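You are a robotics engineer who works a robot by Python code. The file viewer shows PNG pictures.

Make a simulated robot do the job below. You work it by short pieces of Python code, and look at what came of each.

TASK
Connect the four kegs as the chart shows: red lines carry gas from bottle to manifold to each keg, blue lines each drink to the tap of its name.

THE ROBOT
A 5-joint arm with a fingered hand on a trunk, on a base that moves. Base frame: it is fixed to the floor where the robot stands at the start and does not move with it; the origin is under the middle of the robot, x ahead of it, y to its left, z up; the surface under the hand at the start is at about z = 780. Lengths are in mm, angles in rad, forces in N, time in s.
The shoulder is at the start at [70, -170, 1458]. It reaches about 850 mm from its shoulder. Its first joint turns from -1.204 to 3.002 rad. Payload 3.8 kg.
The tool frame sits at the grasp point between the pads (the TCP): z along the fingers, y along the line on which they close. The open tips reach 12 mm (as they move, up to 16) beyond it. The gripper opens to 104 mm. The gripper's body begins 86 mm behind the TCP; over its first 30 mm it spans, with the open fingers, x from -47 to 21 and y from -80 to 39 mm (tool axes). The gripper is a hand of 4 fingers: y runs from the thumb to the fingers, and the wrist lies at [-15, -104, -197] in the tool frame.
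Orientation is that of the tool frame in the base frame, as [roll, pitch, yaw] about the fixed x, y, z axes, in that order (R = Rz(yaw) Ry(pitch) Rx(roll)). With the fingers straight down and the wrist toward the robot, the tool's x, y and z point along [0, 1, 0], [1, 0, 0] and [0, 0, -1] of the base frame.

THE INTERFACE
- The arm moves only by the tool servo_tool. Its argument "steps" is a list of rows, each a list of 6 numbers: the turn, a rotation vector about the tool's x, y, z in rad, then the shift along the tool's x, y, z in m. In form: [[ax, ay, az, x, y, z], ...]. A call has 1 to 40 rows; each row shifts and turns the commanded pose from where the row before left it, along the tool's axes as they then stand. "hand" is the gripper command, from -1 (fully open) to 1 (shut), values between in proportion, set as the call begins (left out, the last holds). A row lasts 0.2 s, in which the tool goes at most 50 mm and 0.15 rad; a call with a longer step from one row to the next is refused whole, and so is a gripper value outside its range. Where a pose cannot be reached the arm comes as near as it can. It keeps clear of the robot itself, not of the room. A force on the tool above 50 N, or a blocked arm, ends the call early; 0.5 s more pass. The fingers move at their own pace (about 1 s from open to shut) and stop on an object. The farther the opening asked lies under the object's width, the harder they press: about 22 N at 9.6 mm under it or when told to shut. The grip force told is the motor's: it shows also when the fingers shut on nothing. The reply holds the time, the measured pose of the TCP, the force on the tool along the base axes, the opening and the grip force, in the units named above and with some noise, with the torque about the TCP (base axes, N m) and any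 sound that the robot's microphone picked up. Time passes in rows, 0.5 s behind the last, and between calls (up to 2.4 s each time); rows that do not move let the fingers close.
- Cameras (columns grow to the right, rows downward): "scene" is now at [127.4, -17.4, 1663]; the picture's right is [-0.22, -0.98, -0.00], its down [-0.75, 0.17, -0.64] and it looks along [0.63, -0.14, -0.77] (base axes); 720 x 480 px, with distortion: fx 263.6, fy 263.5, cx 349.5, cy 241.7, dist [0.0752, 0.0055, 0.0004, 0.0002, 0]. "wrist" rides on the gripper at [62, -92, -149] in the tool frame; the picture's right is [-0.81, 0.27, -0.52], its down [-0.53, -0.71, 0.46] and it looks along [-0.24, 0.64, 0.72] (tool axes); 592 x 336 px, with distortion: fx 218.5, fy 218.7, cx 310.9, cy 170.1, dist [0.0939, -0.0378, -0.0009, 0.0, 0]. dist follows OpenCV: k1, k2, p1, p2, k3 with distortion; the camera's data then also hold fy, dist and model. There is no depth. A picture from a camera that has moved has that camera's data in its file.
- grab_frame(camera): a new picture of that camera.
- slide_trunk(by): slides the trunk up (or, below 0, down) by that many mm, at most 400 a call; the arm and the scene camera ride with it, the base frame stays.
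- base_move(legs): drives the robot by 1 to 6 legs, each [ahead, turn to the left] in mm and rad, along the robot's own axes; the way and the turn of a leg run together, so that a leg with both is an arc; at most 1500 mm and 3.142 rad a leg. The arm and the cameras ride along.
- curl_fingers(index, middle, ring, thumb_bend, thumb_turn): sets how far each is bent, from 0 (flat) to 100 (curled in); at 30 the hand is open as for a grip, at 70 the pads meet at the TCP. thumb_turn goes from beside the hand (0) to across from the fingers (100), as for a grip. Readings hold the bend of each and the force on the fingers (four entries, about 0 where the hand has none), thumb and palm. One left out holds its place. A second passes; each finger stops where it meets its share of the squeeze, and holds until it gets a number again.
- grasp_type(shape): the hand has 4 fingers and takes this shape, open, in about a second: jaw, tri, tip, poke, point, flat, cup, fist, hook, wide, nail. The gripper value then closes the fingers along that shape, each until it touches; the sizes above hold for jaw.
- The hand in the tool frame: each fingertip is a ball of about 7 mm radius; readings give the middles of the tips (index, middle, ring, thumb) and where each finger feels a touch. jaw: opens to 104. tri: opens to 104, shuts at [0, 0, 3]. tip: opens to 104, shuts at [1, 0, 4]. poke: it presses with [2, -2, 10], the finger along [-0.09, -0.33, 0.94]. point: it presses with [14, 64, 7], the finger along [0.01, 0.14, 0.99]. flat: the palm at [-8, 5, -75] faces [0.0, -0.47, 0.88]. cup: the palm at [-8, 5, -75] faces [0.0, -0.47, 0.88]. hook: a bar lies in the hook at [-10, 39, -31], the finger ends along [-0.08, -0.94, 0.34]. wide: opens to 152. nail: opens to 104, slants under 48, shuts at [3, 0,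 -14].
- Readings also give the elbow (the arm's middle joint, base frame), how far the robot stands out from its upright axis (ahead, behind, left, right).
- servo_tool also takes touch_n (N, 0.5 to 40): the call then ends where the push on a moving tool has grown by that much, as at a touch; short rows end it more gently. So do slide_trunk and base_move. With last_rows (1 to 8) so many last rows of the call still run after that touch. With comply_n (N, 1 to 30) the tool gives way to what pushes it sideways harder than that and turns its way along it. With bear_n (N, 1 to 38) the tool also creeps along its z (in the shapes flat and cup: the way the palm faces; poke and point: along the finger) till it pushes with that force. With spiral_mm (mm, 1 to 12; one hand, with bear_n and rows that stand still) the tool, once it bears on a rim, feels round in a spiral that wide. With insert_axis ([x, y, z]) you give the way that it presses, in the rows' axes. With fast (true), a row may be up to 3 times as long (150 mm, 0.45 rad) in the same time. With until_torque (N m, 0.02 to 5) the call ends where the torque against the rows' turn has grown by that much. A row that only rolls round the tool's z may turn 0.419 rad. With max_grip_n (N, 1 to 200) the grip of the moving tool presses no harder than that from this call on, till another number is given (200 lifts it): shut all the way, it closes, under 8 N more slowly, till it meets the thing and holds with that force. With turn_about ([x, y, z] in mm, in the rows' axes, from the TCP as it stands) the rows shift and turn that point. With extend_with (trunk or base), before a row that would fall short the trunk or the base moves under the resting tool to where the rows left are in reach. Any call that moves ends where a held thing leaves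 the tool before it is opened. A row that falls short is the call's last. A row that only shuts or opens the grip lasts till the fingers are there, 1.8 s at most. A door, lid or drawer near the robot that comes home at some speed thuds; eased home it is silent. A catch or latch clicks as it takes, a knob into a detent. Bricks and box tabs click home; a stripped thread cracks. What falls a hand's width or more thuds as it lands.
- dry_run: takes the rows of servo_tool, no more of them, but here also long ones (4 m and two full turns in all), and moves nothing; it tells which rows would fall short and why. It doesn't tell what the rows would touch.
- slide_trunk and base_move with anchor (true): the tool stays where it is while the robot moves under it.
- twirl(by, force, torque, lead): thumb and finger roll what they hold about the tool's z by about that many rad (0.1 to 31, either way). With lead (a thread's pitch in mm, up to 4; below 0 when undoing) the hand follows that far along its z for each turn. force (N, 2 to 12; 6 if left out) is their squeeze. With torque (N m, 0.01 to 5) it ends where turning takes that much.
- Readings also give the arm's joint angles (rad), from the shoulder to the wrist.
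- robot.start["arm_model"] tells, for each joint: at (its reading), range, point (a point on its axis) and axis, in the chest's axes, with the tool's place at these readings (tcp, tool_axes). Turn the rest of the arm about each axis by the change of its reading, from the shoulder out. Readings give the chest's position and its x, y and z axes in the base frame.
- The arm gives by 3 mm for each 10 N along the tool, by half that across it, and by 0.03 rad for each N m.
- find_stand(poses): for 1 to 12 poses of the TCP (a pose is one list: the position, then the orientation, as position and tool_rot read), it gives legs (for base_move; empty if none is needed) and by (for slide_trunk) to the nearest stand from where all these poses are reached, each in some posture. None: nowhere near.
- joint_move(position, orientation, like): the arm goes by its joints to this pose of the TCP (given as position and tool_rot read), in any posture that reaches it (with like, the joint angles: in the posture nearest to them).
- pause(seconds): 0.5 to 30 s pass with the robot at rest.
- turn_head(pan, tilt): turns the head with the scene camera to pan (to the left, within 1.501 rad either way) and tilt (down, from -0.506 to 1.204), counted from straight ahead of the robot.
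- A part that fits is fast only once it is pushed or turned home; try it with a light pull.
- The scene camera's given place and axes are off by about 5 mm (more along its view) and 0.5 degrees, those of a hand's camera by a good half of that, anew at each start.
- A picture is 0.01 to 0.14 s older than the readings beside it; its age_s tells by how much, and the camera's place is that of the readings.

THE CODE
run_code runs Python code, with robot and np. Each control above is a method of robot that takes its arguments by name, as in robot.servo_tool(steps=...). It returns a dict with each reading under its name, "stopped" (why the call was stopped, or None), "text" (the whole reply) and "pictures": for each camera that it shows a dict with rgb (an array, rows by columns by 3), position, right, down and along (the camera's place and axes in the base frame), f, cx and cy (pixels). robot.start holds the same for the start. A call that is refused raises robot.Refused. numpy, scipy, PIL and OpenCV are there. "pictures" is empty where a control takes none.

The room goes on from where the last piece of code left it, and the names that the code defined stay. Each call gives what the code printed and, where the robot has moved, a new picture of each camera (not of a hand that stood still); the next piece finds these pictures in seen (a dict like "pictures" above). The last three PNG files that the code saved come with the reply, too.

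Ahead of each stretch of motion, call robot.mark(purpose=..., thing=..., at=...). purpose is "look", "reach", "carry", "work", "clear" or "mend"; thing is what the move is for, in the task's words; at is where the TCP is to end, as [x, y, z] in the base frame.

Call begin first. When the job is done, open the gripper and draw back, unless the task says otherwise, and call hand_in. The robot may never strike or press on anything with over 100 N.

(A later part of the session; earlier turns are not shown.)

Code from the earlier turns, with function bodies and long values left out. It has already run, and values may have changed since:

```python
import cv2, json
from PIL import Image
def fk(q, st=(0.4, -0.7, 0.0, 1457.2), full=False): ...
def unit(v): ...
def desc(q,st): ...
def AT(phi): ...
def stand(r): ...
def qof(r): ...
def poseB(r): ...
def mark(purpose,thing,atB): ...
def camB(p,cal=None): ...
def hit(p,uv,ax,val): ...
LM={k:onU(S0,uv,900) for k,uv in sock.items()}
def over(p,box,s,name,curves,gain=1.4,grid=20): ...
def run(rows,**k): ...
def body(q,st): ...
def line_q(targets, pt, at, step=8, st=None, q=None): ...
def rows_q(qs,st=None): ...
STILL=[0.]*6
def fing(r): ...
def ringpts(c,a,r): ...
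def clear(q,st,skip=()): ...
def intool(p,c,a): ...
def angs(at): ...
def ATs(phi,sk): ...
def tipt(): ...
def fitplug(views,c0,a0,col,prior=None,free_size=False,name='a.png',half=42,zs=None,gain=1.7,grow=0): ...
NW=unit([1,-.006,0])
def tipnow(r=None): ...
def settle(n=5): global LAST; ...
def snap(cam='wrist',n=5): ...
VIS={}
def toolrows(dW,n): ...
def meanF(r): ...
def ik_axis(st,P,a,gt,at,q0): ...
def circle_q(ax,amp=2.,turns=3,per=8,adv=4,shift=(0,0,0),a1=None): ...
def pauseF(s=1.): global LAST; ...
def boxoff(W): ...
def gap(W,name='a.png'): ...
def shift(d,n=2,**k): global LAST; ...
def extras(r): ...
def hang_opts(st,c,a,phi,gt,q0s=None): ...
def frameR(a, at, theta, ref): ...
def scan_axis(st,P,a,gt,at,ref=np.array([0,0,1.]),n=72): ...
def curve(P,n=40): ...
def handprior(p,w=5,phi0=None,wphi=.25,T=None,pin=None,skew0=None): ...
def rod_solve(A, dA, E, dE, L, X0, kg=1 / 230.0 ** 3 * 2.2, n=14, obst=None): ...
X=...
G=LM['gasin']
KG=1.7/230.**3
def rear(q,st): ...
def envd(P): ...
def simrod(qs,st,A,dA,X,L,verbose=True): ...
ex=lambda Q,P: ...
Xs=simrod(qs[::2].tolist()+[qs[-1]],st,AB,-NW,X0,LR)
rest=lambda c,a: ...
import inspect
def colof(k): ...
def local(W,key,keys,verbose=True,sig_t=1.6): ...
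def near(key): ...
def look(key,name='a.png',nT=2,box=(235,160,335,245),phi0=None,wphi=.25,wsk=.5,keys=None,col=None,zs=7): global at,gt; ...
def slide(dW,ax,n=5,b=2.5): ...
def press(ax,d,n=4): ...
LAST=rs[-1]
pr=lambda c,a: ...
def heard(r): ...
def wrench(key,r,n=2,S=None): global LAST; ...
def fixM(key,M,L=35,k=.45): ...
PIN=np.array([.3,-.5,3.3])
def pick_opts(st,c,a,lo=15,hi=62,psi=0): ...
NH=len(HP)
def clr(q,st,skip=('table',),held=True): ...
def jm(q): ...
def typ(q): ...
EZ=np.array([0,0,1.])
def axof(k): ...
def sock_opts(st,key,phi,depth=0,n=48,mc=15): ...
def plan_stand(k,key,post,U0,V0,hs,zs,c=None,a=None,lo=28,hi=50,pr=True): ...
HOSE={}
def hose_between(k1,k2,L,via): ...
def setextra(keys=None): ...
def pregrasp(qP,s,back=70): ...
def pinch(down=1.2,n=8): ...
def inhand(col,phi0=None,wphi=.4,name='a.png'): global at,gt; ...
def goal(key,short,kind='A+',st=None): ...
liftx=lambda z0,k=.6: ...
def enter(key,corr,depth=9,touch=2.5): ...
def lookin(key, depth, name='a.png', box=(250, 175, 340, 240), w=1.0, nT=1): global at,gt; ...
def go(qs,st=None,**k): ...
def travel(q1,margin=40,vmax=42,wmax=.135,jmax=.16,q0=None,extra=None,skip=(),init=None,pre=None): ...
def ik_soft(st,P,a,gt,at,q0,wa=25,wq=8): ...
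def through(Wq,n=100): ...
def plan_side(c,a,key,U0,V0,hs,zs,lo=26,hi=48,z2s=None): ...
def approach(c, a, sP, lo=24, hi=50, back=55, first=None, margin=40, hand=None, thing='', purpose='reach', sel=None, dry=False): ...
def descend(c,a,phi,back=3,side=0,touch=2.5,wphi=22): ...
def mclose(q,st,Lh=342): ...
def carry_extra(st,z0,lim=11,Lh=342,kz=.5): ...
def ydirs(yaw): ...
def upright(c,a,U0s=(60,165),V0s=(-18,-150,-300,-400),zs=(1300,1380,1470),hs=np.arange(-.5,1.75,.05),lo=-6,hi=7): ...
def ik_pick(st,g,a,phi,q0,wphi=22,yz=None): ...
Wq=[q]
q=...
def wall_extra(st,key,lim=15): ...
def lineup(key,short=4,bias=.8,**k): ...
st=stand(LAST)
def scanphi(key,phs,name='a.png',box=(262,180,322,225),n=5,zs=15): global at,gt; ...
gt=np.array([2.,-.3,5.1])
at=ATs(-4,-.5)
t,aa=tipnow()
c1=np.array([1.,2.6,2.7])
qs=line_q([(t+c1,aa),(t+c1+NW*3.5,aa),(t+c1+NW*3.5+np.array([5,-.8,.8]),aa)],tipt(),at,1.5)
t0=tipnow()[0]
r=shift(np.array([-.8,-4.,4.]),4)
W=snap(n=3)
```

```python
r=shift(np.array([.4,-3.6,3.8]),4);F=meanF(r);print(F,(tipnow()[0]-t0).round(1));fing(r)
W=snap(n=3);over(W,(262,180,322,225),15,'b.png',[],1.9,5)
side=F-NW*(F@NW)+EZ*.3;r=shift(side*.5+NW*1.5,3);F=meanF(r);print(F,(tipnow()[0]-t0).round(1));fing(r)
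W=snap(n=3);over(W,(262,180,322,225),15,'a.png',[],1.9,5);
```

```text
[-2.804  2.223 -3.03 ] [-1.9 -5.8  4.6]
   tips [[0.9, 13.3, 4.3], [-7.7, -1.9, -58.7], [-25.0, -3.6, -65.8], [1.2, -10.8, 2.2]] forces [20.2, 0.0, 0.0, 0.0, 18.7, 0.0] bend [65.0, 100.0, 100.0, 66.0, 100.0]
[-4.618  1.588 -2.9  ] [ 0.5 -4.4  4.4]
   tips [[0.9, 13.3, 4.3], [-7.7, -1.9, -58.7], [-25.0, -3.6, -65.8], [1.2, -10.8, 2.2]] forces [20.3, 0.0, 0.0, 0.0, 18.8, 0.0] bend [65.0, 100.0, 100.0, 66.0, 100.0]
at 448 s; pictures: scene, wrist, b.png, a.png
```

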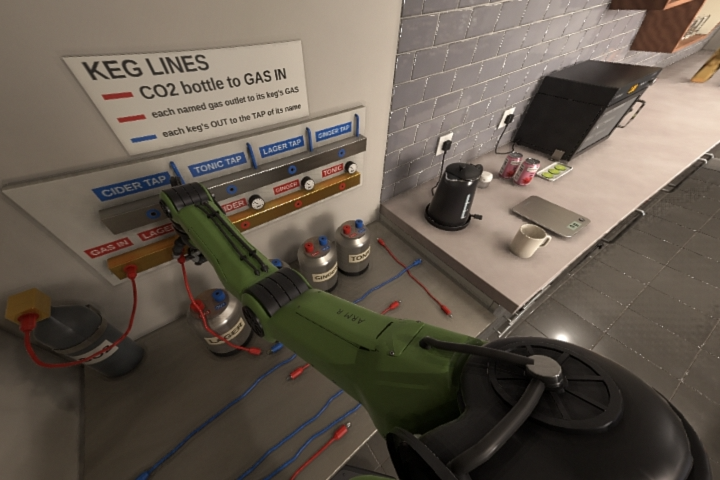

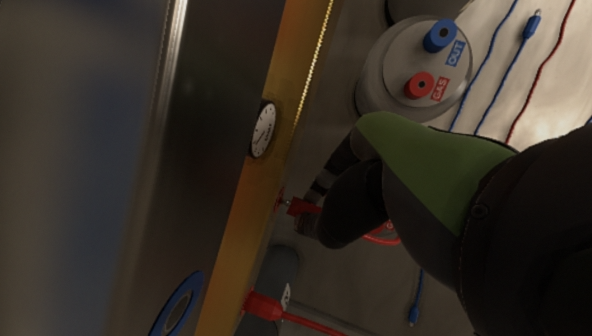

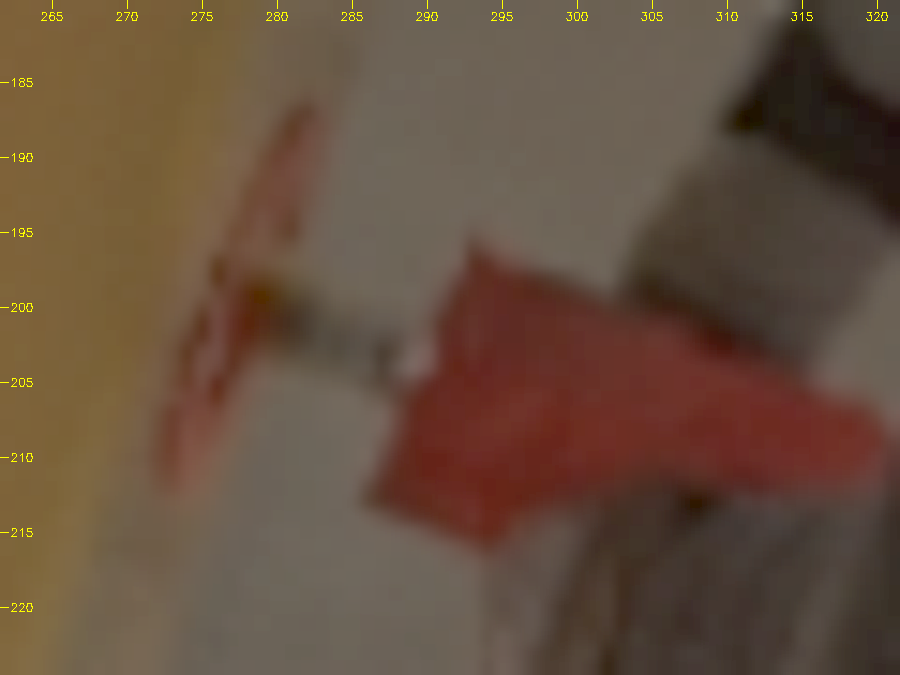

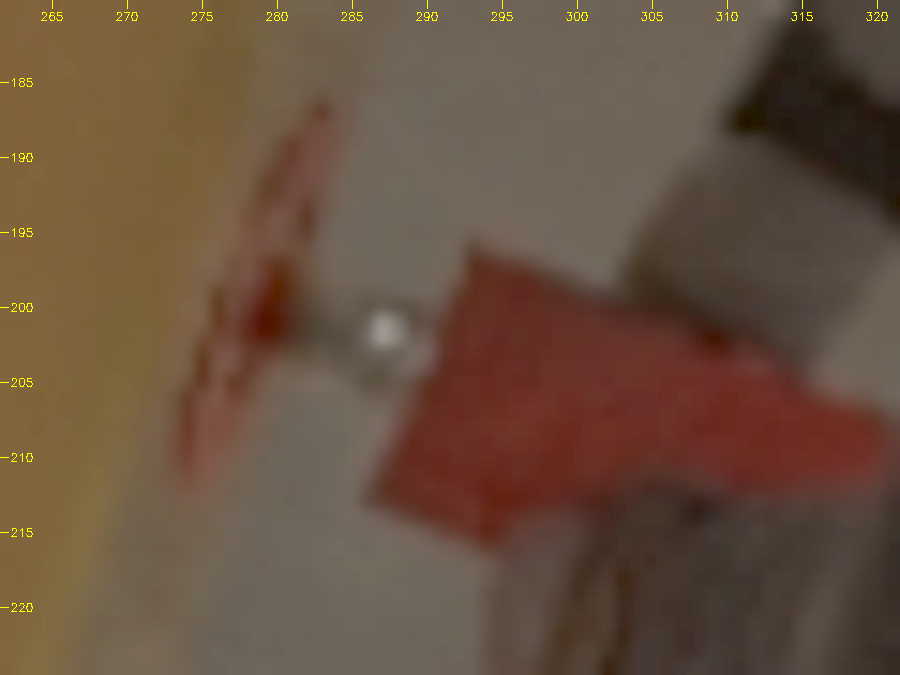

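```python
side=F-NW*(F@NW)+EZ*.3;r=shift(side*.55+NW*2,3);F=meanF(r);print(F,(tipnow()[0]-t0).round(1));fing(r)
side=F-NW*(F@NW)+EZ*.3;r=shift(side*.55+NW*2.5,3);F,M,h=wrench('gL',r,1);print(F,M,h,(tipnow()[0]-t0).round(1));fing(r)
W=snap(n=3);over(W,(262,180,322,225),15,'a.png',[],1.9,5);print(clr(qof(LAST),stand(LAST)))
```

```text
[-7.32   1.273 -2.26 ] [-0.3 -5.5  4.1]
   tips [[0.9, 13.3, 4.3], [-7.7, -1.9, -58.7], [-25.0, -3.6, -65.8], [1.2, -10.8, 2.2]] forces [20.3, 0.1, 0.0, 0.0, 19.2, 0.0] bend [65.0, 100.0, 100.0, 66.0, 100.0]
[-11.326   0.903  -1.25 ] [ 8.705 30.728 37.882] [] [ 1.6 -4.2  2.7]
   tips [[0.9, 13.3, 4.3], [-7.7, -1.9, -58.7], [-25.0, -3.6, -65.8], [0.1, -10.2, 2.4]] forces [20.1, 0.0, 0.0, 0.1, 19.9, 0.0] bend [65.0, 100.0, 100.0, 66.0, 100.0]
(18, 'tapbar', 23)
at 451 s; pictures: scene, wrist, a.png
```

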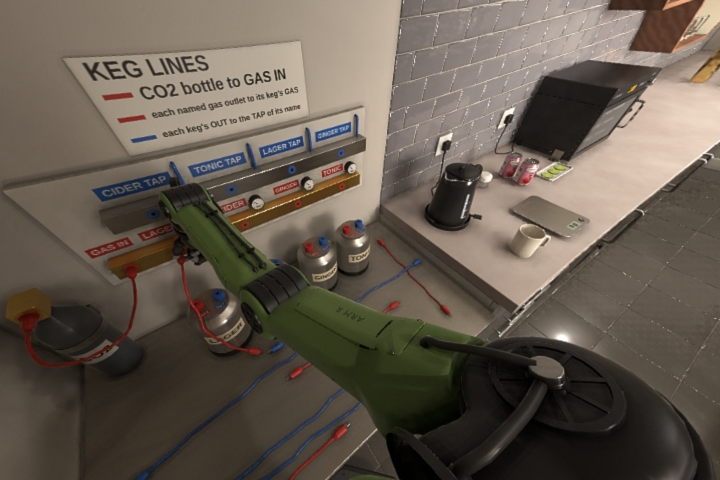

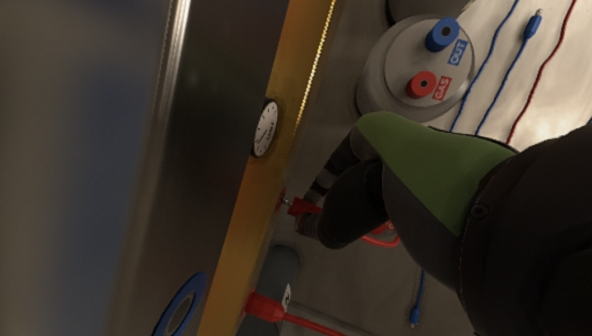

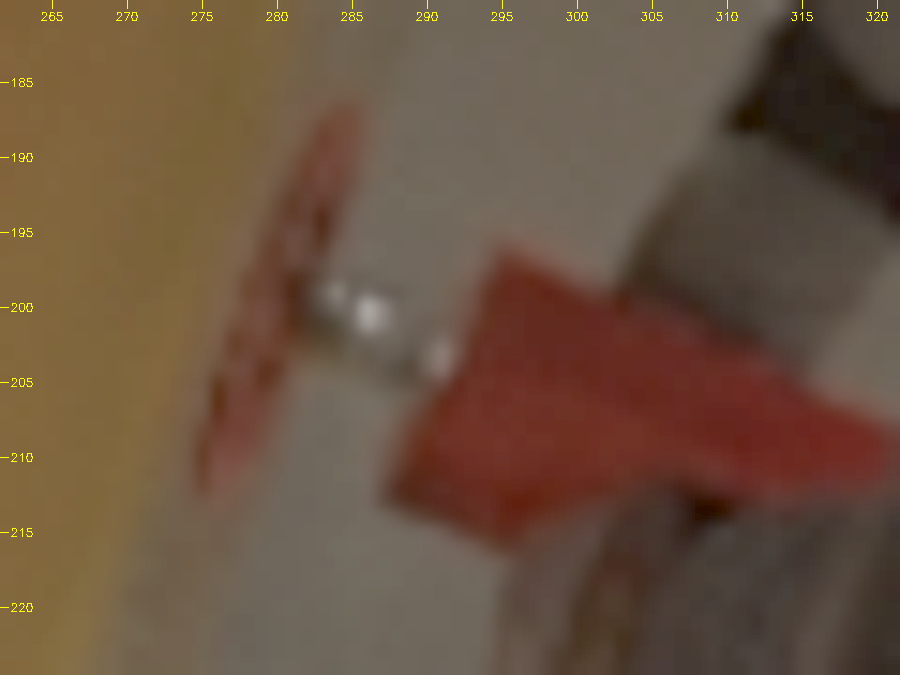

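```python
r=shift(-NW*4.5,2);print(meanF(r));fing(r)
gt=np.array([.5,1.,5.]);at=ATs(12,0);lookin('gL',3,w=.5,box=(255,175,335,235))
Sc=snap('scene');over(Sc,(160,235,210,295),14,'b.png',[np.array([LM['gL'],LM['gL']-NW*80]),ringpts(LM['gL'],NW,12),np.array([G,G-NW*80])],1.7,10);
```

```text
[-5.317  1.851 -1.02 ]
   tips [[1.2, 12.2, 3.8], [-7.7, -1.9, -58.7], [-25.0, -3.6, -65.8], [1.5, -12.5, 1.8]] forces [19.6, 0.0, 0.0, 0.0, 19.9, 0.1] bend [65.0, 100.0, 100.0, 66.0, 100.0]
   in hand [1.2 0.3 5.1] phi 10.4 skew 1.1 tip-sock [ 3.  -0.8  0.2] centre-sock [-23.4   3.8  -3.2] axis [ 0.978 -0.167  0.128] cost 5.2
at 453 s; pictures: scene, wrist, a.png, b.png
```

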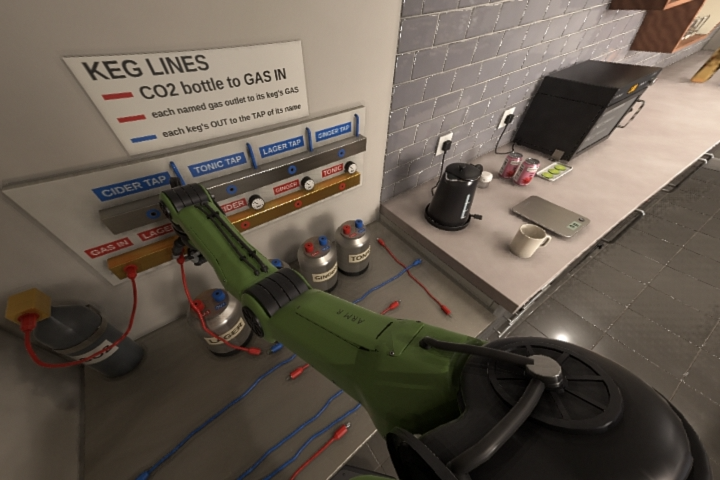

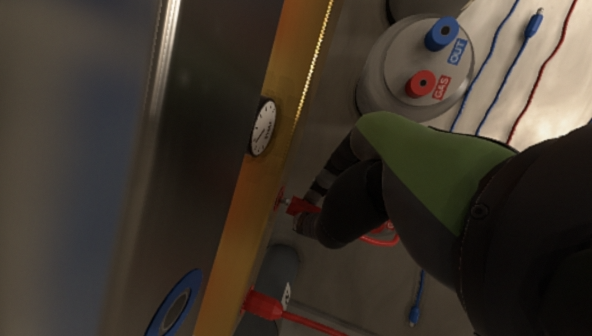

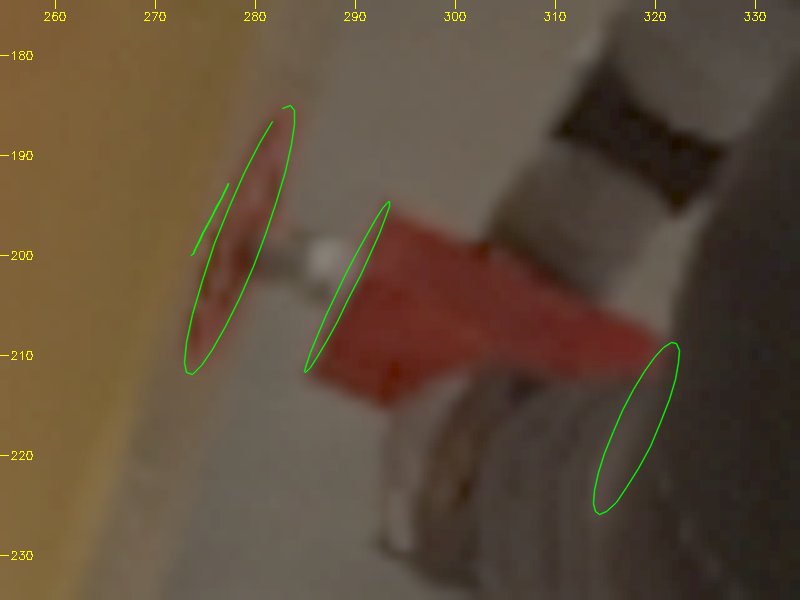

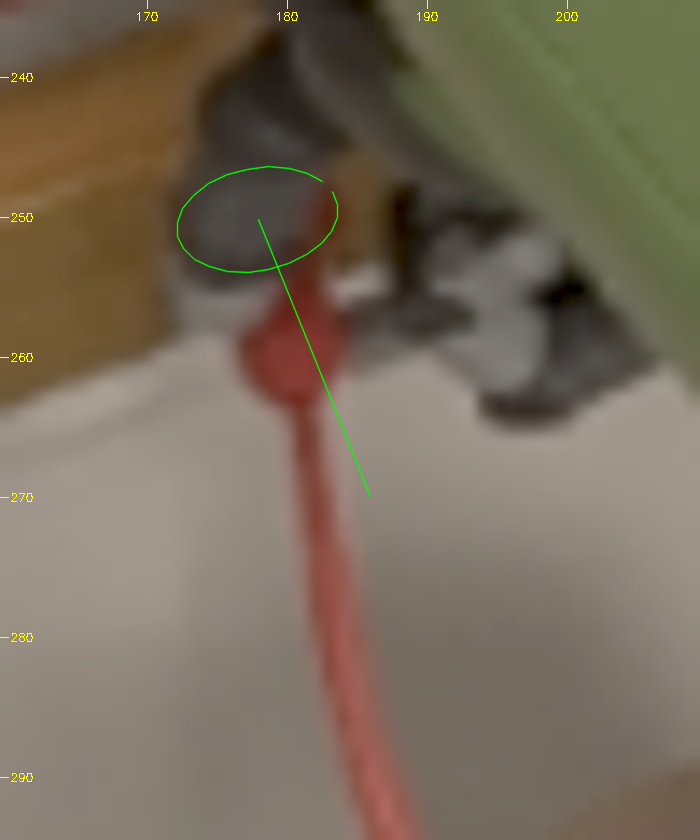

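```python
t0=tipnow()[0];r=shift(np.array([0,-5.,4.2]),5);F=meanF(r);print(F,(tipnow()[0]-t0).round(1),heard(r));fing(r)
lookin('gL',4,w=.5,box=(255,175,335,235))
```

```text
[-3.566  2.982 -1.87 ] [ 1.3 -2.9  3. ] []
   tips [[1.2, 12.2, 3.8], [-7.7, -1.9, -58.7], [-25.0, -3.6, -65.8], [1.5, -12.5, 1.8]] forces [19.7, 0.1, 0.1, 0.1, 19.6, 0.0] bend [65.0, 100.0, 100.0, 66.0, 100.0]
   in hand [0.8 0.6 5.9] phi 17.9 skew -1.1 tip-sock [ 4.  -0.2  0.3] centre-sock [-22.9   0.9  -1.8] axis [ 0.996 -0.041  0.075] cost 6.7
at 455 s; pictures: scene, wrist, a.png
```

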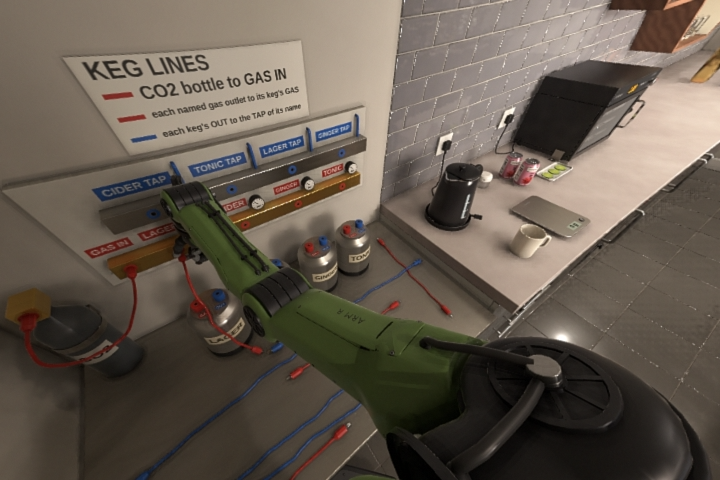

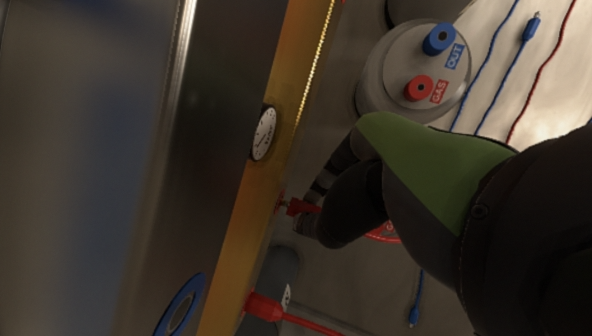

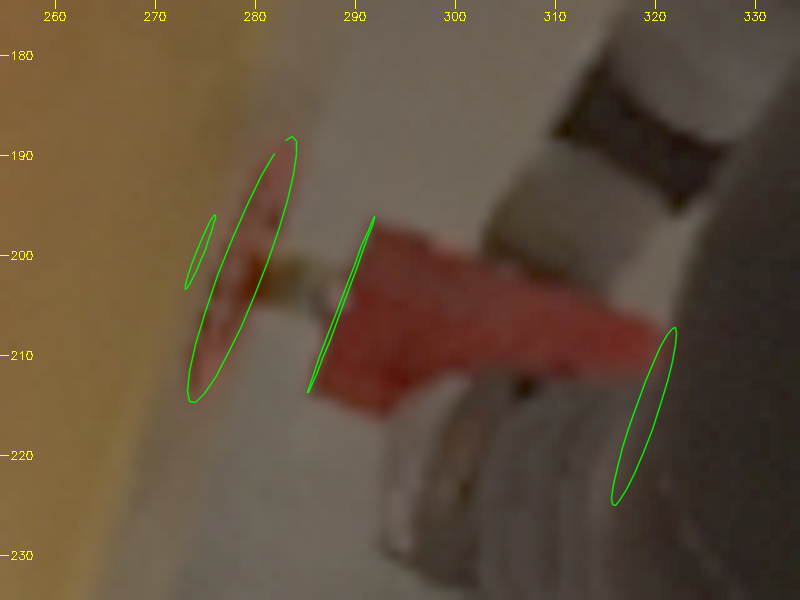

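```python
r=shift(np.array([1.,-1.2,2.4]),3);F=meanF(r);print(F,(tipnow()[0]-t0).round(1),heard(r))
side=F-NW*(F@NW)+EZ*.3;r=shift(side*.6+NW*3,3);F,M,h=wrench('gL',r,1,S=VIS['S']);print(F,M,h,(tipnow()[0]-t0).round(1));fing(r)
lookin('gL',5.5,w=.5,box=(255,175,335,235),nT=0)
```

```text
[-4.354  1.964 -2.96 ] [ 2.  -0.1  2.8] []
[-5.216  2.005 -1.86 ] [8.318 5.366 5.632] [] [3.9 0.8 1.9]
   tips [[1.2, 12.2, 3.8], [-7.7, -1.9, -58.7], [-25.0, -3.6, -65.8], [1.5, -12.5, 1.8]] forces [19.9, 0.0, 0.1, 0.0, 19.5, 0.1] bend [65.0, 100.0, 100.0, 66.0, 100.0]
   in hand [8.3 0.7 9.7] phi 21.2 skew -1.6 tip-sock [15.8  0.8  1.4] centre-sock [-11.2   0.6   0.1] axis [0.999 0.005 0.047] cost 36.2
at 458 s; pictures: scene, wrist, a.png
```

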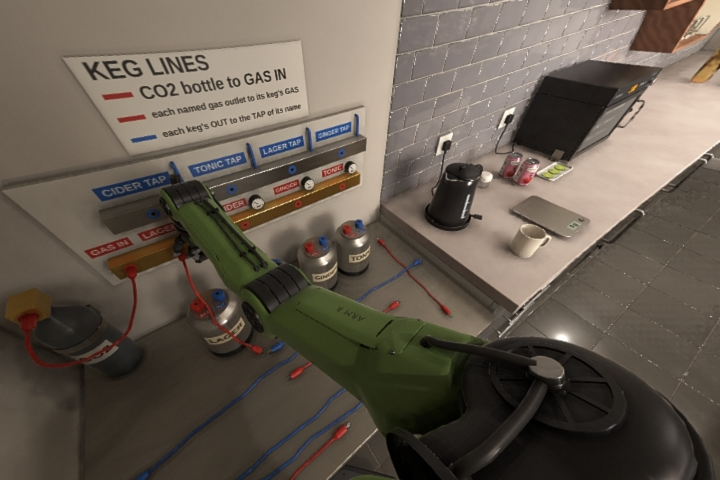

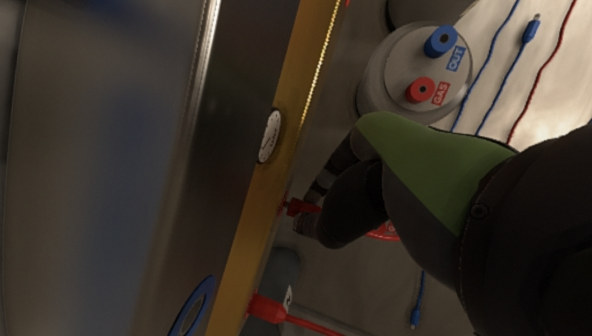

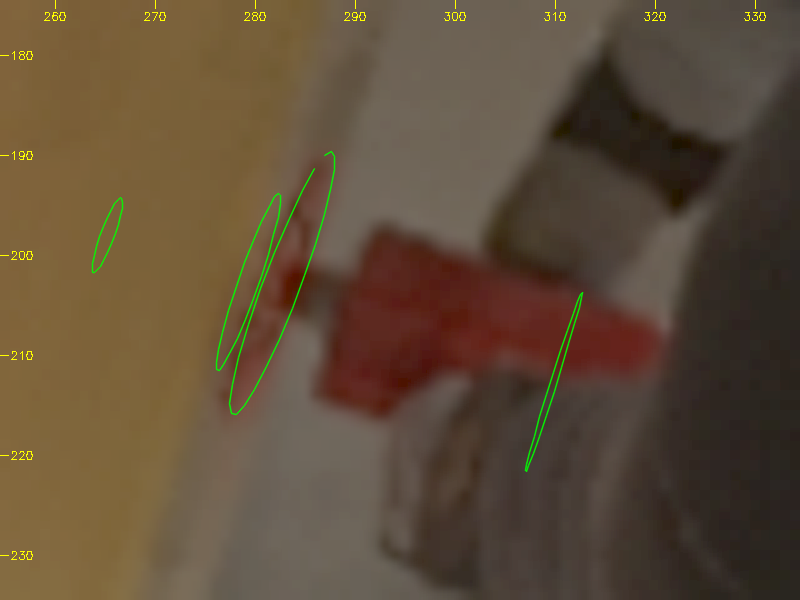

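```python
gt=np.array([.8,.6,5.9]);at=ATs(21,-1)
def home(key,F,M,S=None,n=5,step=3.5,L=22,Fmax=18):
    ax=axof(key);t0=tipnow()[0]
    for i in range(n):
        Ml=M-ax*(M@ax);k=max(0,1-15/max(np.linalg.norm(Ml),1e-6));lat=np.cross(ax,Ml*k)/L*.45;ln=np.linalg.norm(lat);lat=lat*min(1,2.2/max(ln,1e-6))
        d=lat+ax*(step if -F@ax<Fmax-2 else .5);r=shift(d,2);F,M,h=wrench(key,r,1,S=S)
        print('  cmd',d.round(1),'F',F.round(1),'M',M.round(0),'went',(tipnow()[0]-t0).round(1),'tips',LAST['fingertips'][0],LAST['fingertips'][3],LAST['finger forces'][0],h)
        if h or r['stopped'] or LAST['fingertips'][0][0]-LAST['fingertips'][3][0]>9: break
    return F,M,bool(h)
Sg=VIS['S'];F,M,h=home('gL',F,M,S=Sg,n=4);print(clr(qof(LAST),stand(LAST)))
W=snap(n=3);over(W,(262,180,330,230),13,'a.png',[],1.9,5);
```

```text
cmd [ 3.5 -0.   0. ] F [-8.6  1.2 -2.7] M [ 9. 31.  7.] went [ 2.8 -0.6 -0.2] tips [1.2, 12.2, 3.8] [1.0, -12.2, 2.5] 19.8 []
  cmd [ 3.5 -0.1  0.3] F [-11.1   0.3  -2.7] M [  1. -14.  -8.] went [ 3.4 -2.1 -0.6] tips [0.4, 11.8, 3.9] [0.3, -12.2, 1.2] 19.9 []
  cmd [ 3.5 -0.  -0. ] F [-11.2   1.1  -2.6] M [ -7.  10. -17.] went [ 8.2 -1.  -0. ] tips [0.4, 11.8, 3.9] [0.6, -11.4, 2.2] 19.5 ['heard: snap']
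(12, 'tubes', 23)
at 463 s; pictures: scene, wrist, a.png
```

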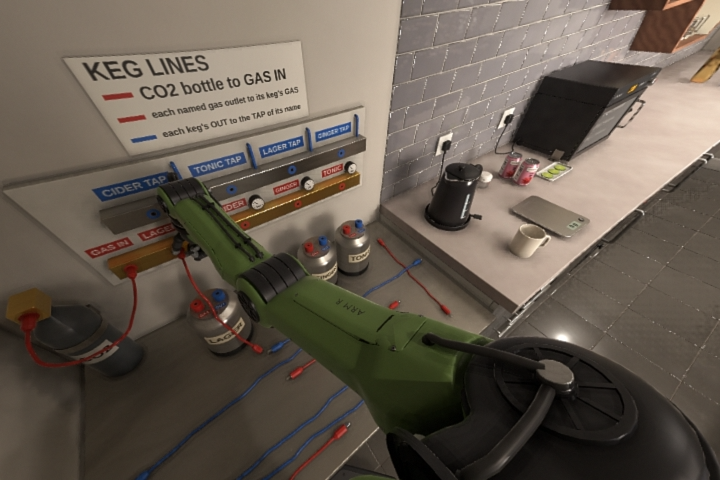

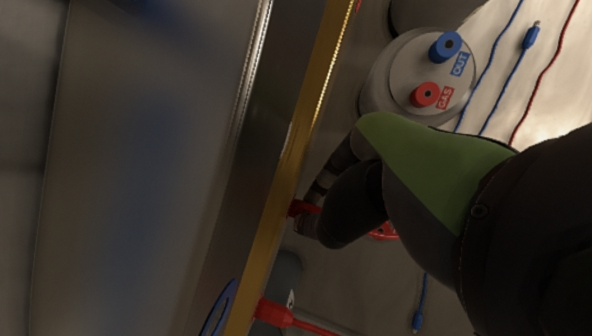

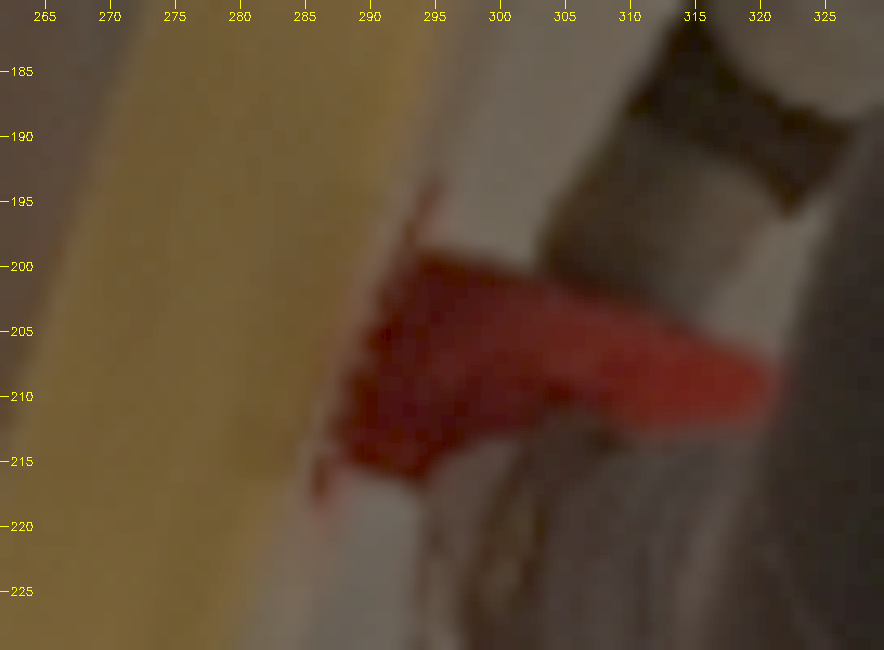

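```python
def pulltest(key,F,thing,N=5):
    ax=axof(key);side=F-ax*(F@ax);d=(-F@ax+N)*.62
    mark('work','light pull on '+thing,poseB(LAST)[0]-ax*3)
    t0=tipnow()[0];r=shift(-ax*d+side*.4,3);F=meanF(r);print('   pull',F.round(1),'moved',(tipnow()[0]-t0).round(1),heard(r),LAST['finger forces']);return F
F=pulltest('gL',F,'the red line at the LAGER outlet')
W=snap(n=3);over(W,(262,180,330,230),13,'a.png',[],1.9,5)
S=snap('scene');over(S,(160,240,320,390),6,'b.png',[],1.7,20);print(hit(S,(256,349),2,795),hit(S,(256,349),2,820))
```

```text
pull [ 2.9  1.6 -1.6] moved [-2.8  1.2  0.6] [] [19.1, 0.1, 0.0, 0.0, 18.7, 0.0]
[715.695 -45.227 795.   ] [702.085 -45.933 820.   ]
at 465 s; pictures: scene, wrist, a.png, b.png
```

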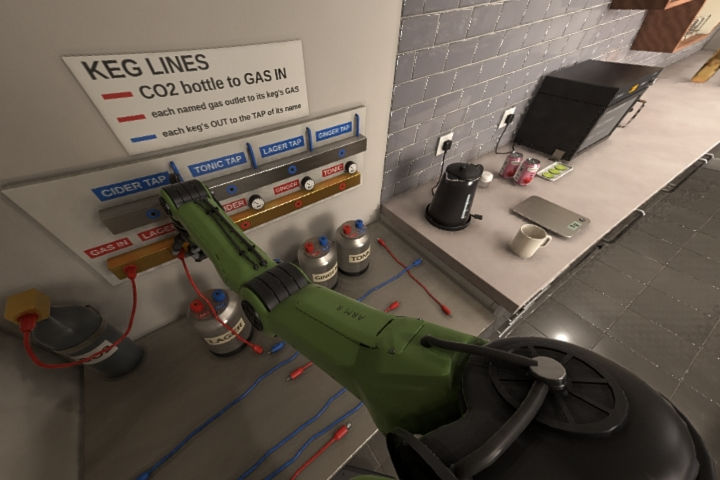

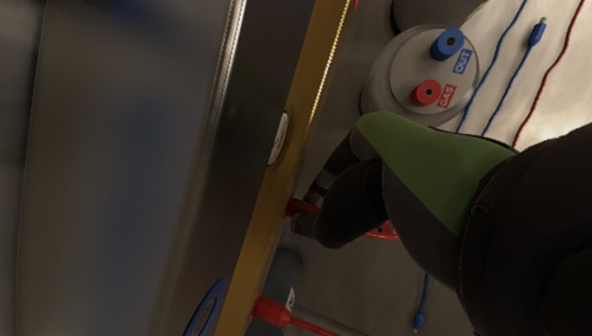

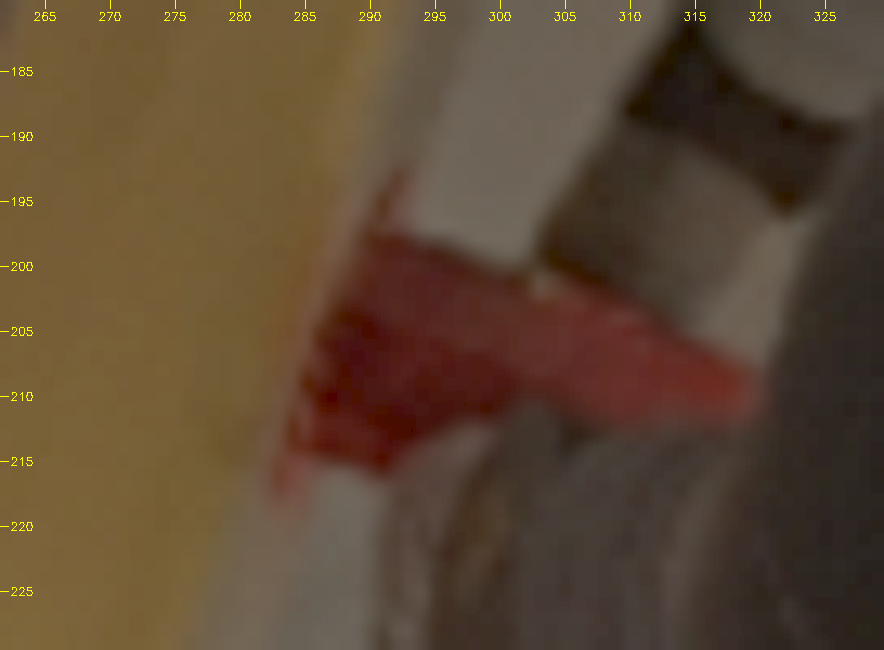

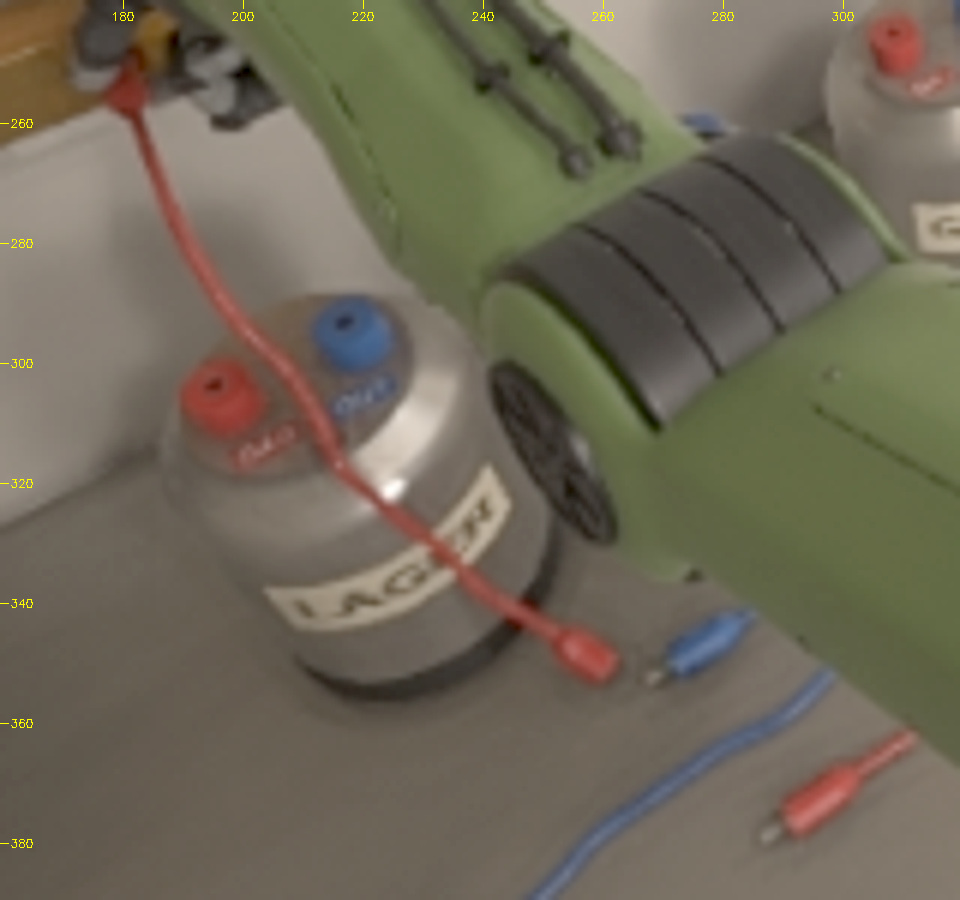

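```python
import matplotlib;matplotlib.use('Agg');import matplotlib.pyplot as plt
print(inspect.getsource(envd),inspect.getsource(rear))
def simloop(qs,st,key,X,L,hand=True,pr=True):
    A=LM[key]-axof(key)*33;dA=-axof(key);out=[]
    for q in qs:
        p,R=fk(q,st);E=p+R@(gt-at*19);dE=R@at;P,r=body(q,st);P=np.delete(P,[9+NH-1,9+NH-2,9+NH-3],0);r=np.delete(r,[9+NH-1,9+NH-2,9+NH-3])
        ob=(lambda Y:np.minimum(envd(Y),np.r_[(np.linalg.norm(Y[:-1,None]-P[None],axis=-1)-r).min(1),99])) if hand else envd
        X,k,ax=rod_solve(A,dA,E,dE,L,X,KG,len(X)-1,ob);d=(np.linalg.norm(P[:,None]-X[None,:-2],axis=-1).min(1)-r);out.append(X)
        if pr: print(E.round(),'M',(R.T@ax*k/max(np.linalg.norm(ax),1e-6)*2600).round(),'hand',round(d.min()),d.argmin(),'mid',X[len(X)//2].round(),'top',round(X[:,2].max()))
    return out
def plot3(Xs,qs,st,name='a.png',extra=()):
    fig,axs=plt.subplots(1,3,figsize=(15,5.5),dpi=70)
    for ax_,(i,j) in zip(axs,[(1,0),(0,2),(1,2)]):
        for X in Xs: ax_.plot(X[:,i],X[:,j],'-',lw=1)
        for X in extra: ax_.plot(X[:,i],X[:,j],'k-',lw=1)
        ax_.plot(Xs[-1][:,i],Xs[-1][:,j],'r-',lw=3);P,r=body(qs[-1],st)
        for p_,r_ in zip(P[8:],r[8:]): ax_.add_patch(plt.Circle((p_[i],p_[j]),r_,alpha=.15))
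        for k in LM:
            if k[0] in 'gtk': ax_.plot(LM[k][i],LM[k][j],'o',color='r' if colof(k)=='r' else 'b',ms=4)
        ax_.set_aspect('equal');c=Xs[-1].mean(0);ax_.set_xlim(c[i]-230,c[i]+230);ax_.set_ylim(c[j]-250,c[j]+230)
        if i==1: ax_.invert_xaxis()
    fig.tight_layout();fig.savefig(name);plt.close(fig)
st=stand(LAST);sH=(st[0],st[1],.55,st[3]);gt0,at0=gt,at;gt=PIN+AT(30)*3;at=AT(30)
A=LM['gL']-NW*33;X=curve([A,A-NW*60-EZ*10,(745,-5,1000),(715,-25,900),(712,-40,825)],15)
q=np.array([-.2,.15,1.6,-.5,-.9]);Wq=[]
for P_,a_ in [((710,-45,807),(-.1,-.4,-.9)),((690,-10,870),(-.1,-.1,-1)),((690,40,950),(0,0,-1)),((720,55,1020),(0,0,-1)),((770,45,1050),(0,0,-1)),((812,26,1040),(0,0,-1)),((812,26,1005),(0,0,-1))]:
    q,e=ik_axis(sH,np.array(P_,float),unit(a_),gt,at,q);Wq.append(q)
qs=through(Wq,14);Xs=simloop(qs,sH,'gL',X,342);plot3(Xs,qs,sH,extra=[HOSE['R5']]);gt,at=gt0,at0
```

```text
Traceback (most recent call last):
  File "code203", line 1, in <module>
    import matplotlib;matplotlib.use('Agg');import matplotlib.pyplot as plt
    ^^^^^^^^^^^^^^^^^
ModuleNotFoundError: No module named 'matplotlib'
at 465 s; pictures: none, as the robot has not moved
```

```python
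def simloop(qs,st,key,X,L,hand=True,pr=True):
    A=LM[key]-axof(key)*33;dA=-axof(key);out=[]
    for q in qs:
        p,R=fk(q,st);E=p+R@(gt-at*19);dE=R@at;P,r=body(q,st);P=np.delete(P,[9+NH-1,9+NH-2,9+NH-3],0);r=np.delete(r,[9+NH-1,9+NH-2,9+NH-3])
        ob=(lambda Y:np.minimum(envd(Y),np.r_[(np.linalg.norm(Y[:-1,None]-P[None],axis=-1)-r).min(1),99])) if hand else envd
        X,k,ax=rod_solve(A,dA,E,dE,L,X,KG,len(X)-1,ob);d=(np.linalg.norm(P[:,None]-X[None,:-2],axis=-1).min(1)-r);out.append(X)
        if pr: print(E.round(),'M',(R.T@ax*k/max(np.linalg.norm(ax),1e-6)*2600).round(),'hand',round(d.min()),d.argmin(),'mid',X[len(X)//2].round(),'top',round(X[:,2].max()))
    return out
def plot3(Xs,qs,st,name='a.png',extra=(),span=260,c=None):
    ims=[];c=Xs[-1].mean(0) if c is None else np.array(c,float);s=200/span
    for (i,si,j) in [(1,-1,0),(0,1,2),(1,-1,2)]:
        im=np.full((400,400,3),255,np.uint8);uv=lambda X:np.c_[200+si*(np.atleast_2d(X)[:,i]-c[i])*s,200-(np.atleast_2d(X)[:,j]-c[j])*s].round().astype(np.int32)
        if qs is not None:
            P,r=body(qs[-1],st)
            for p_,r_ in zip(uv(P[8:]),r[8:]): cv2.circle(im,tuple(p_.tolist()),int(r_*s),(170,220,170),1)
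        for X in Xs: cv2.polylines(im,[uv(X)],False,(200,170,170),1,cv2.LINE_AA)
        for X in extra: cv2.polylines(im,[uv(X)],False,(0,0,0),1,cv2.LINE_AA)
        cv2.polylines(im,[uv(Xs[-1])],False,(255,0,0),2,cv2.LINE_AA)
        for k in LM:
            if k[0] in 'gtk': cv2.circle(im,tuple(uv(LM[k])[0].tolist()),4,(255,0,0) if colof(k)=='r' else (0,0,255),-1)
        cv2.rectangle(im,(0,0),(399,399),(0,0,0),1);ims.append(im)
    Image.fromarray(np.hstack(ims)).save(name)
st=stand(LAST);sH=(st[0],st[1],.55,st[3]);gt0,at0=gt,at;gt=PIN+AT(30)*3;at=AT(30)
A=LM['gL']-NW*33;X=curve([A,A-NW*60-EZ*10,(745,-5,1000),(715,-25,900),(712,-40,825)],15)
q=np.array([-.2,.15,1.6,-.5,-.9]);Wq=[]
for P_,a_ in [((710,-45,807),(-.1,-.4,-.9)),((690,-10,870),(-.1,-.1,-1)),((690,40,950),(0,0,-1)),((720,55,1020),(0,0,-1)),((770,45,1050),(0,0,-1)),((812,26,1040),(0,0,-1)),((812,26,1005),(0,0,-1))]:
    q,e=ik_axis(sH,np.array(P_,float),unit(a_),gt,at,q);Wq.append(q)
qs=through(Wq,14);Xs=simloop(qs,sH,'gL',X,342);plot3(Xs,qs,sH,extra=[HOSE['R5']]);gt,at=gt0,at0
```

```text
[712. -37. 824.] M [ 4. -5. -6.] hand 22 20 mid [758.  -0. 983.] top 1083
[698. -34. 835.] M [ 1. -3. -2.] hand 20 20 mid [750.  -3. 994.] top 1083
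[691. -25. 855.] M [ 0.  3. -1.] hand 19 20 mid [ 737.   -0. 1015.] top 1083
[691. -10. 885.] M [ 1. 12. -2.] hand 18 20 mid [ 726.    5. 1048.] top 1084
[692.  17. 926.] M [ 2. 17. -3.] hand 18 20 mid [ 721.   13. 1086.] top 1101
[689.  39. 964.] M [ 2. 17. -3.] hand 18 20 mid [ 724.   15. 1116.] top 1121
[696.  45. 992.] M [ 2. 20. -4.] hand 18 20 mid [ 730.   11. 1137.] top 1138
[ 707.   50. 1019.] M [ 2. 22. -4.] hand 18 20 mid [ 739.    4. 1156.] top 1156
[ 720.   55. 1039.] M [ 3. 23. -5.] hand 19 20 mid [ 746.   -7. 1165.] top 1165
[ 743.   53. 1055.] M [ 2. 26. -4.] hand 18 20 mid [ 754.  -22. 1169.] top 1171
[ 770.   45. 1069.] M [ 2. 26. -3.] hand 18 20 mid [ 759.  -41. 1163.] top 1172
[ 799.   33. 1069.] M [-0. 25.  1.] hand 17 20 mid [ 758.  -47. 1149.] top 1165
[ 814.   25. 1052.] M [-6. 28. 10.] hand 13 20 mid [ 756.  -32. 1147.] top 1157
[ 812.   26. 1024.] M [-9. 43. 16.] hand 10 20 mid [ 752.   -3. 1151.] top 1151
at 465 s; pictures: a.png
```

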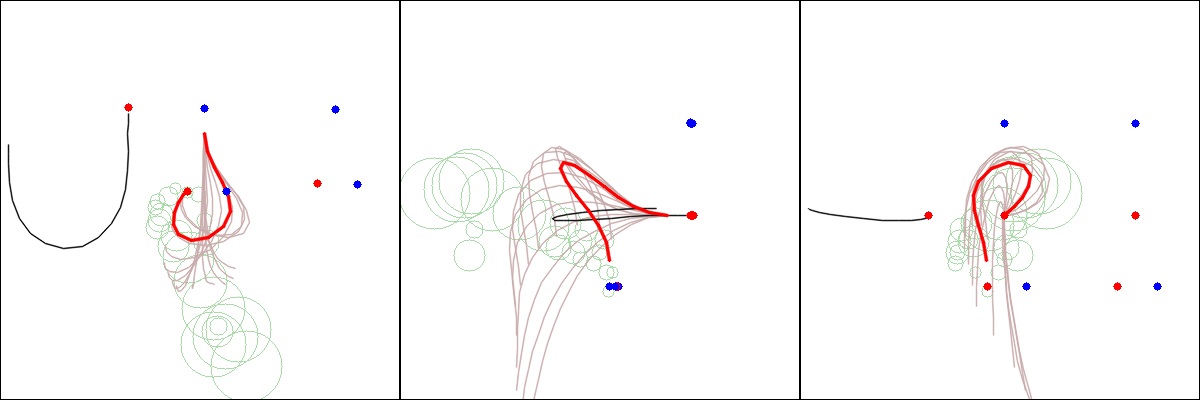

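```python
def release_path(key,d1=14,d2=34,back=14):
    ax=axof(key);P,R=poseB(LAST);t,aa=tipnow();away=unit(-R[:,2]+ax*(ax@R[:,2]))
    return line_q([(t+away*d1-ax*2,aa),(t+away*d2-ax*back,aa)],tipt(),at,12)
def hang_hose(key,c,a,L):
    A=LM[key]-NW*33;E=np.array(c,float)-unit(a)*19;m=(A+E)/2
    X=curve([A,A-NW*60-EZ*10,(E[0]+35,m[1],A[2]-80),E-unit(a)*70,E],15)
    X=rod_solve(A,-NW,E,unit(a),L,X,KG,14,envd)[0];return np.vstack([LM[key]-NW*8,LM[key]-NW*20,X,E+unit(a)*19])
cH,aH=fitplug([S],(710,-45,805),(-.1,-.5,-.85),'r',rest,half=45,grow=-3);print(cH,aH)
HOSE['R2']=hang_hose('gL',cH,aH,342);setextra()
st=stand(LAST);sH=(st[0],st[1],.55,st[3])
for q in hang_opts(sH,cH,aH,30,PIN): print(desc(q,sH),clear(q,sH,('table','x1')))
over(S,(160,240,320,390),6,'b.png',[HOSE['R2']],1.7,20);
```

```text
[713.648 -47.733 799.888] [-0.59  -0.404 -0.699]
q[ 0.06  0.19  1.47 -1.17 -1.14] y[ 0.12  0.81 -0.57] z[ 0.4  -0.57 -0.72] wr[ 635.  -15. 1010.] el[ 389. -154. 1050.] cam[586. -44. 938.] (2, 'kegL', 20)
at 465 s; pictures: a.png, b.png
```

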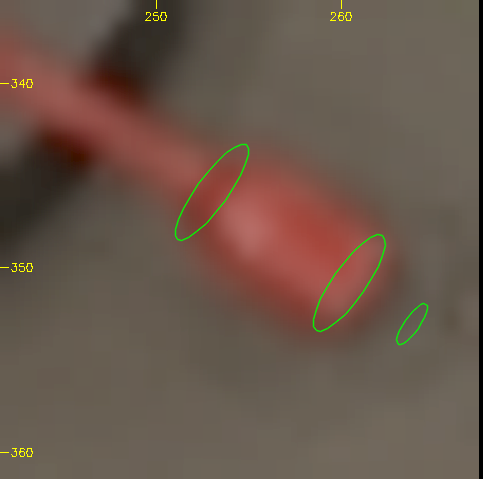

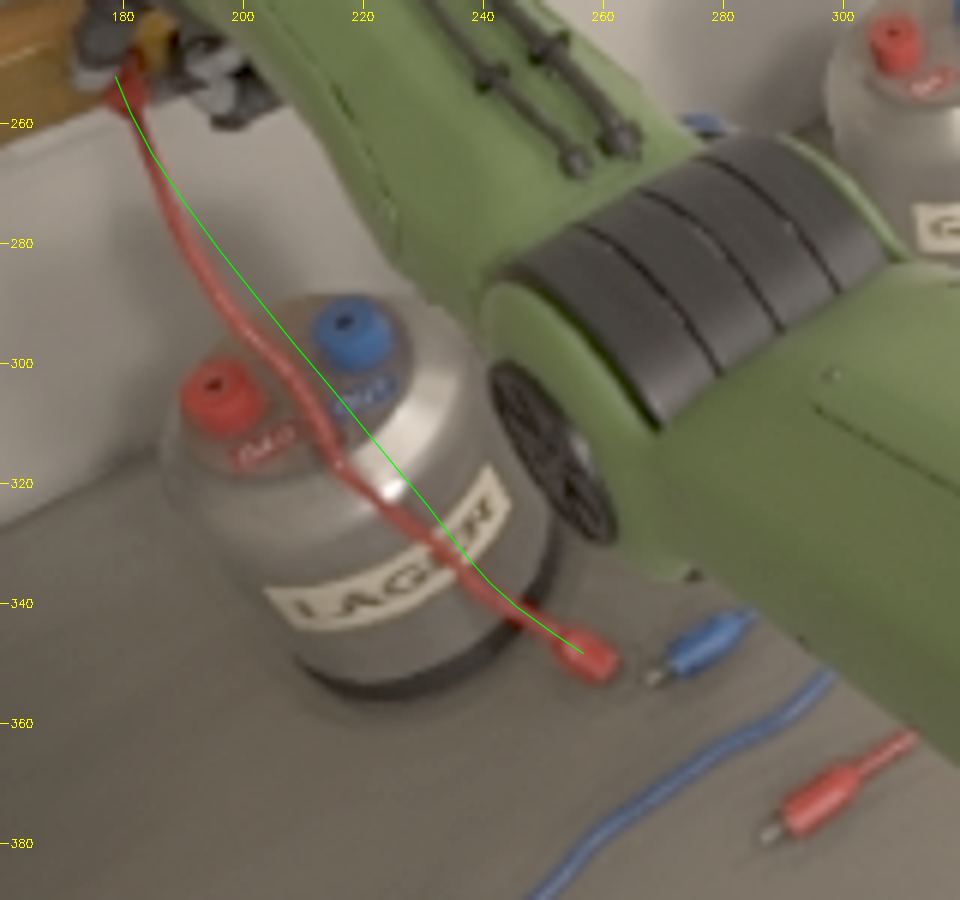

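```python
S0=S;aG=unit((-.25,-.35,-.9));HOSE['R2']=hang_hose('gL',cH+EZ*4,aG,342);setextra()
qH=hang_opts(sH,cH+EZ*4,aG,26,PIN)[0];print(desc(qH,sH),clear(qH,sH,('table','x1')))
p,R=fk(qH,sH);qpre=ik_axis(sH,cH+EZ*4-R[:,2]*62-R[:,0]*0,aG,PIN,AT(26),qH)[0];print(desc(qpre,sH),clear(qpre,sH),min(clear(qpre,(st[0],st[1],h,st[3])) for h in np.linspace(st[2],.55,8)))
q1=release_path('gL');qs=travel(qpre,pre=q1);rows=[STILL]+rows_q(qs);print(robot.dry_run(steps=rows)['text'][:60])
```

```text
q[-0.19  0.22  1.57 -0.58 -1.24] y[ 0.13  0.91 -0.39] z[ 0.75 -0.34 -0.56] wr[559. -70. 968.] el[ 323. -207. 1050.] cam[548. -93. 880.] (22, 'kegL', 20)
q[-0.3   0.16  1.81 -0.71 -1.29] y[ 0.08  0.92 -0.38] z[ 0.76 -0.3  -0.58] wr[ 517.  -58. 1005.] el[ 281. -210. 1053.] cam[505. -80. 917.] (28, 'table', 27) (28, 'table', 27)
31 rows [[902, 0, 1087], [888, -26, 1109], [836, -78, 1079], [776, -99, 1045], [722, -126, 1003], [679, -169, 953], [643, -225, 901], [603, -277, 856]] [(-16, 'gasbar'), (-1, 'gasbar'), (54, 'x1'), (48, 'kegC'), (44, 'kegC'), (45, 'kegC'), (58, 'self'), (43, 'table')] -1
every row is in reach
fingertips at the last pose, as now be
at 465 s; pictures: scene, wrist
```

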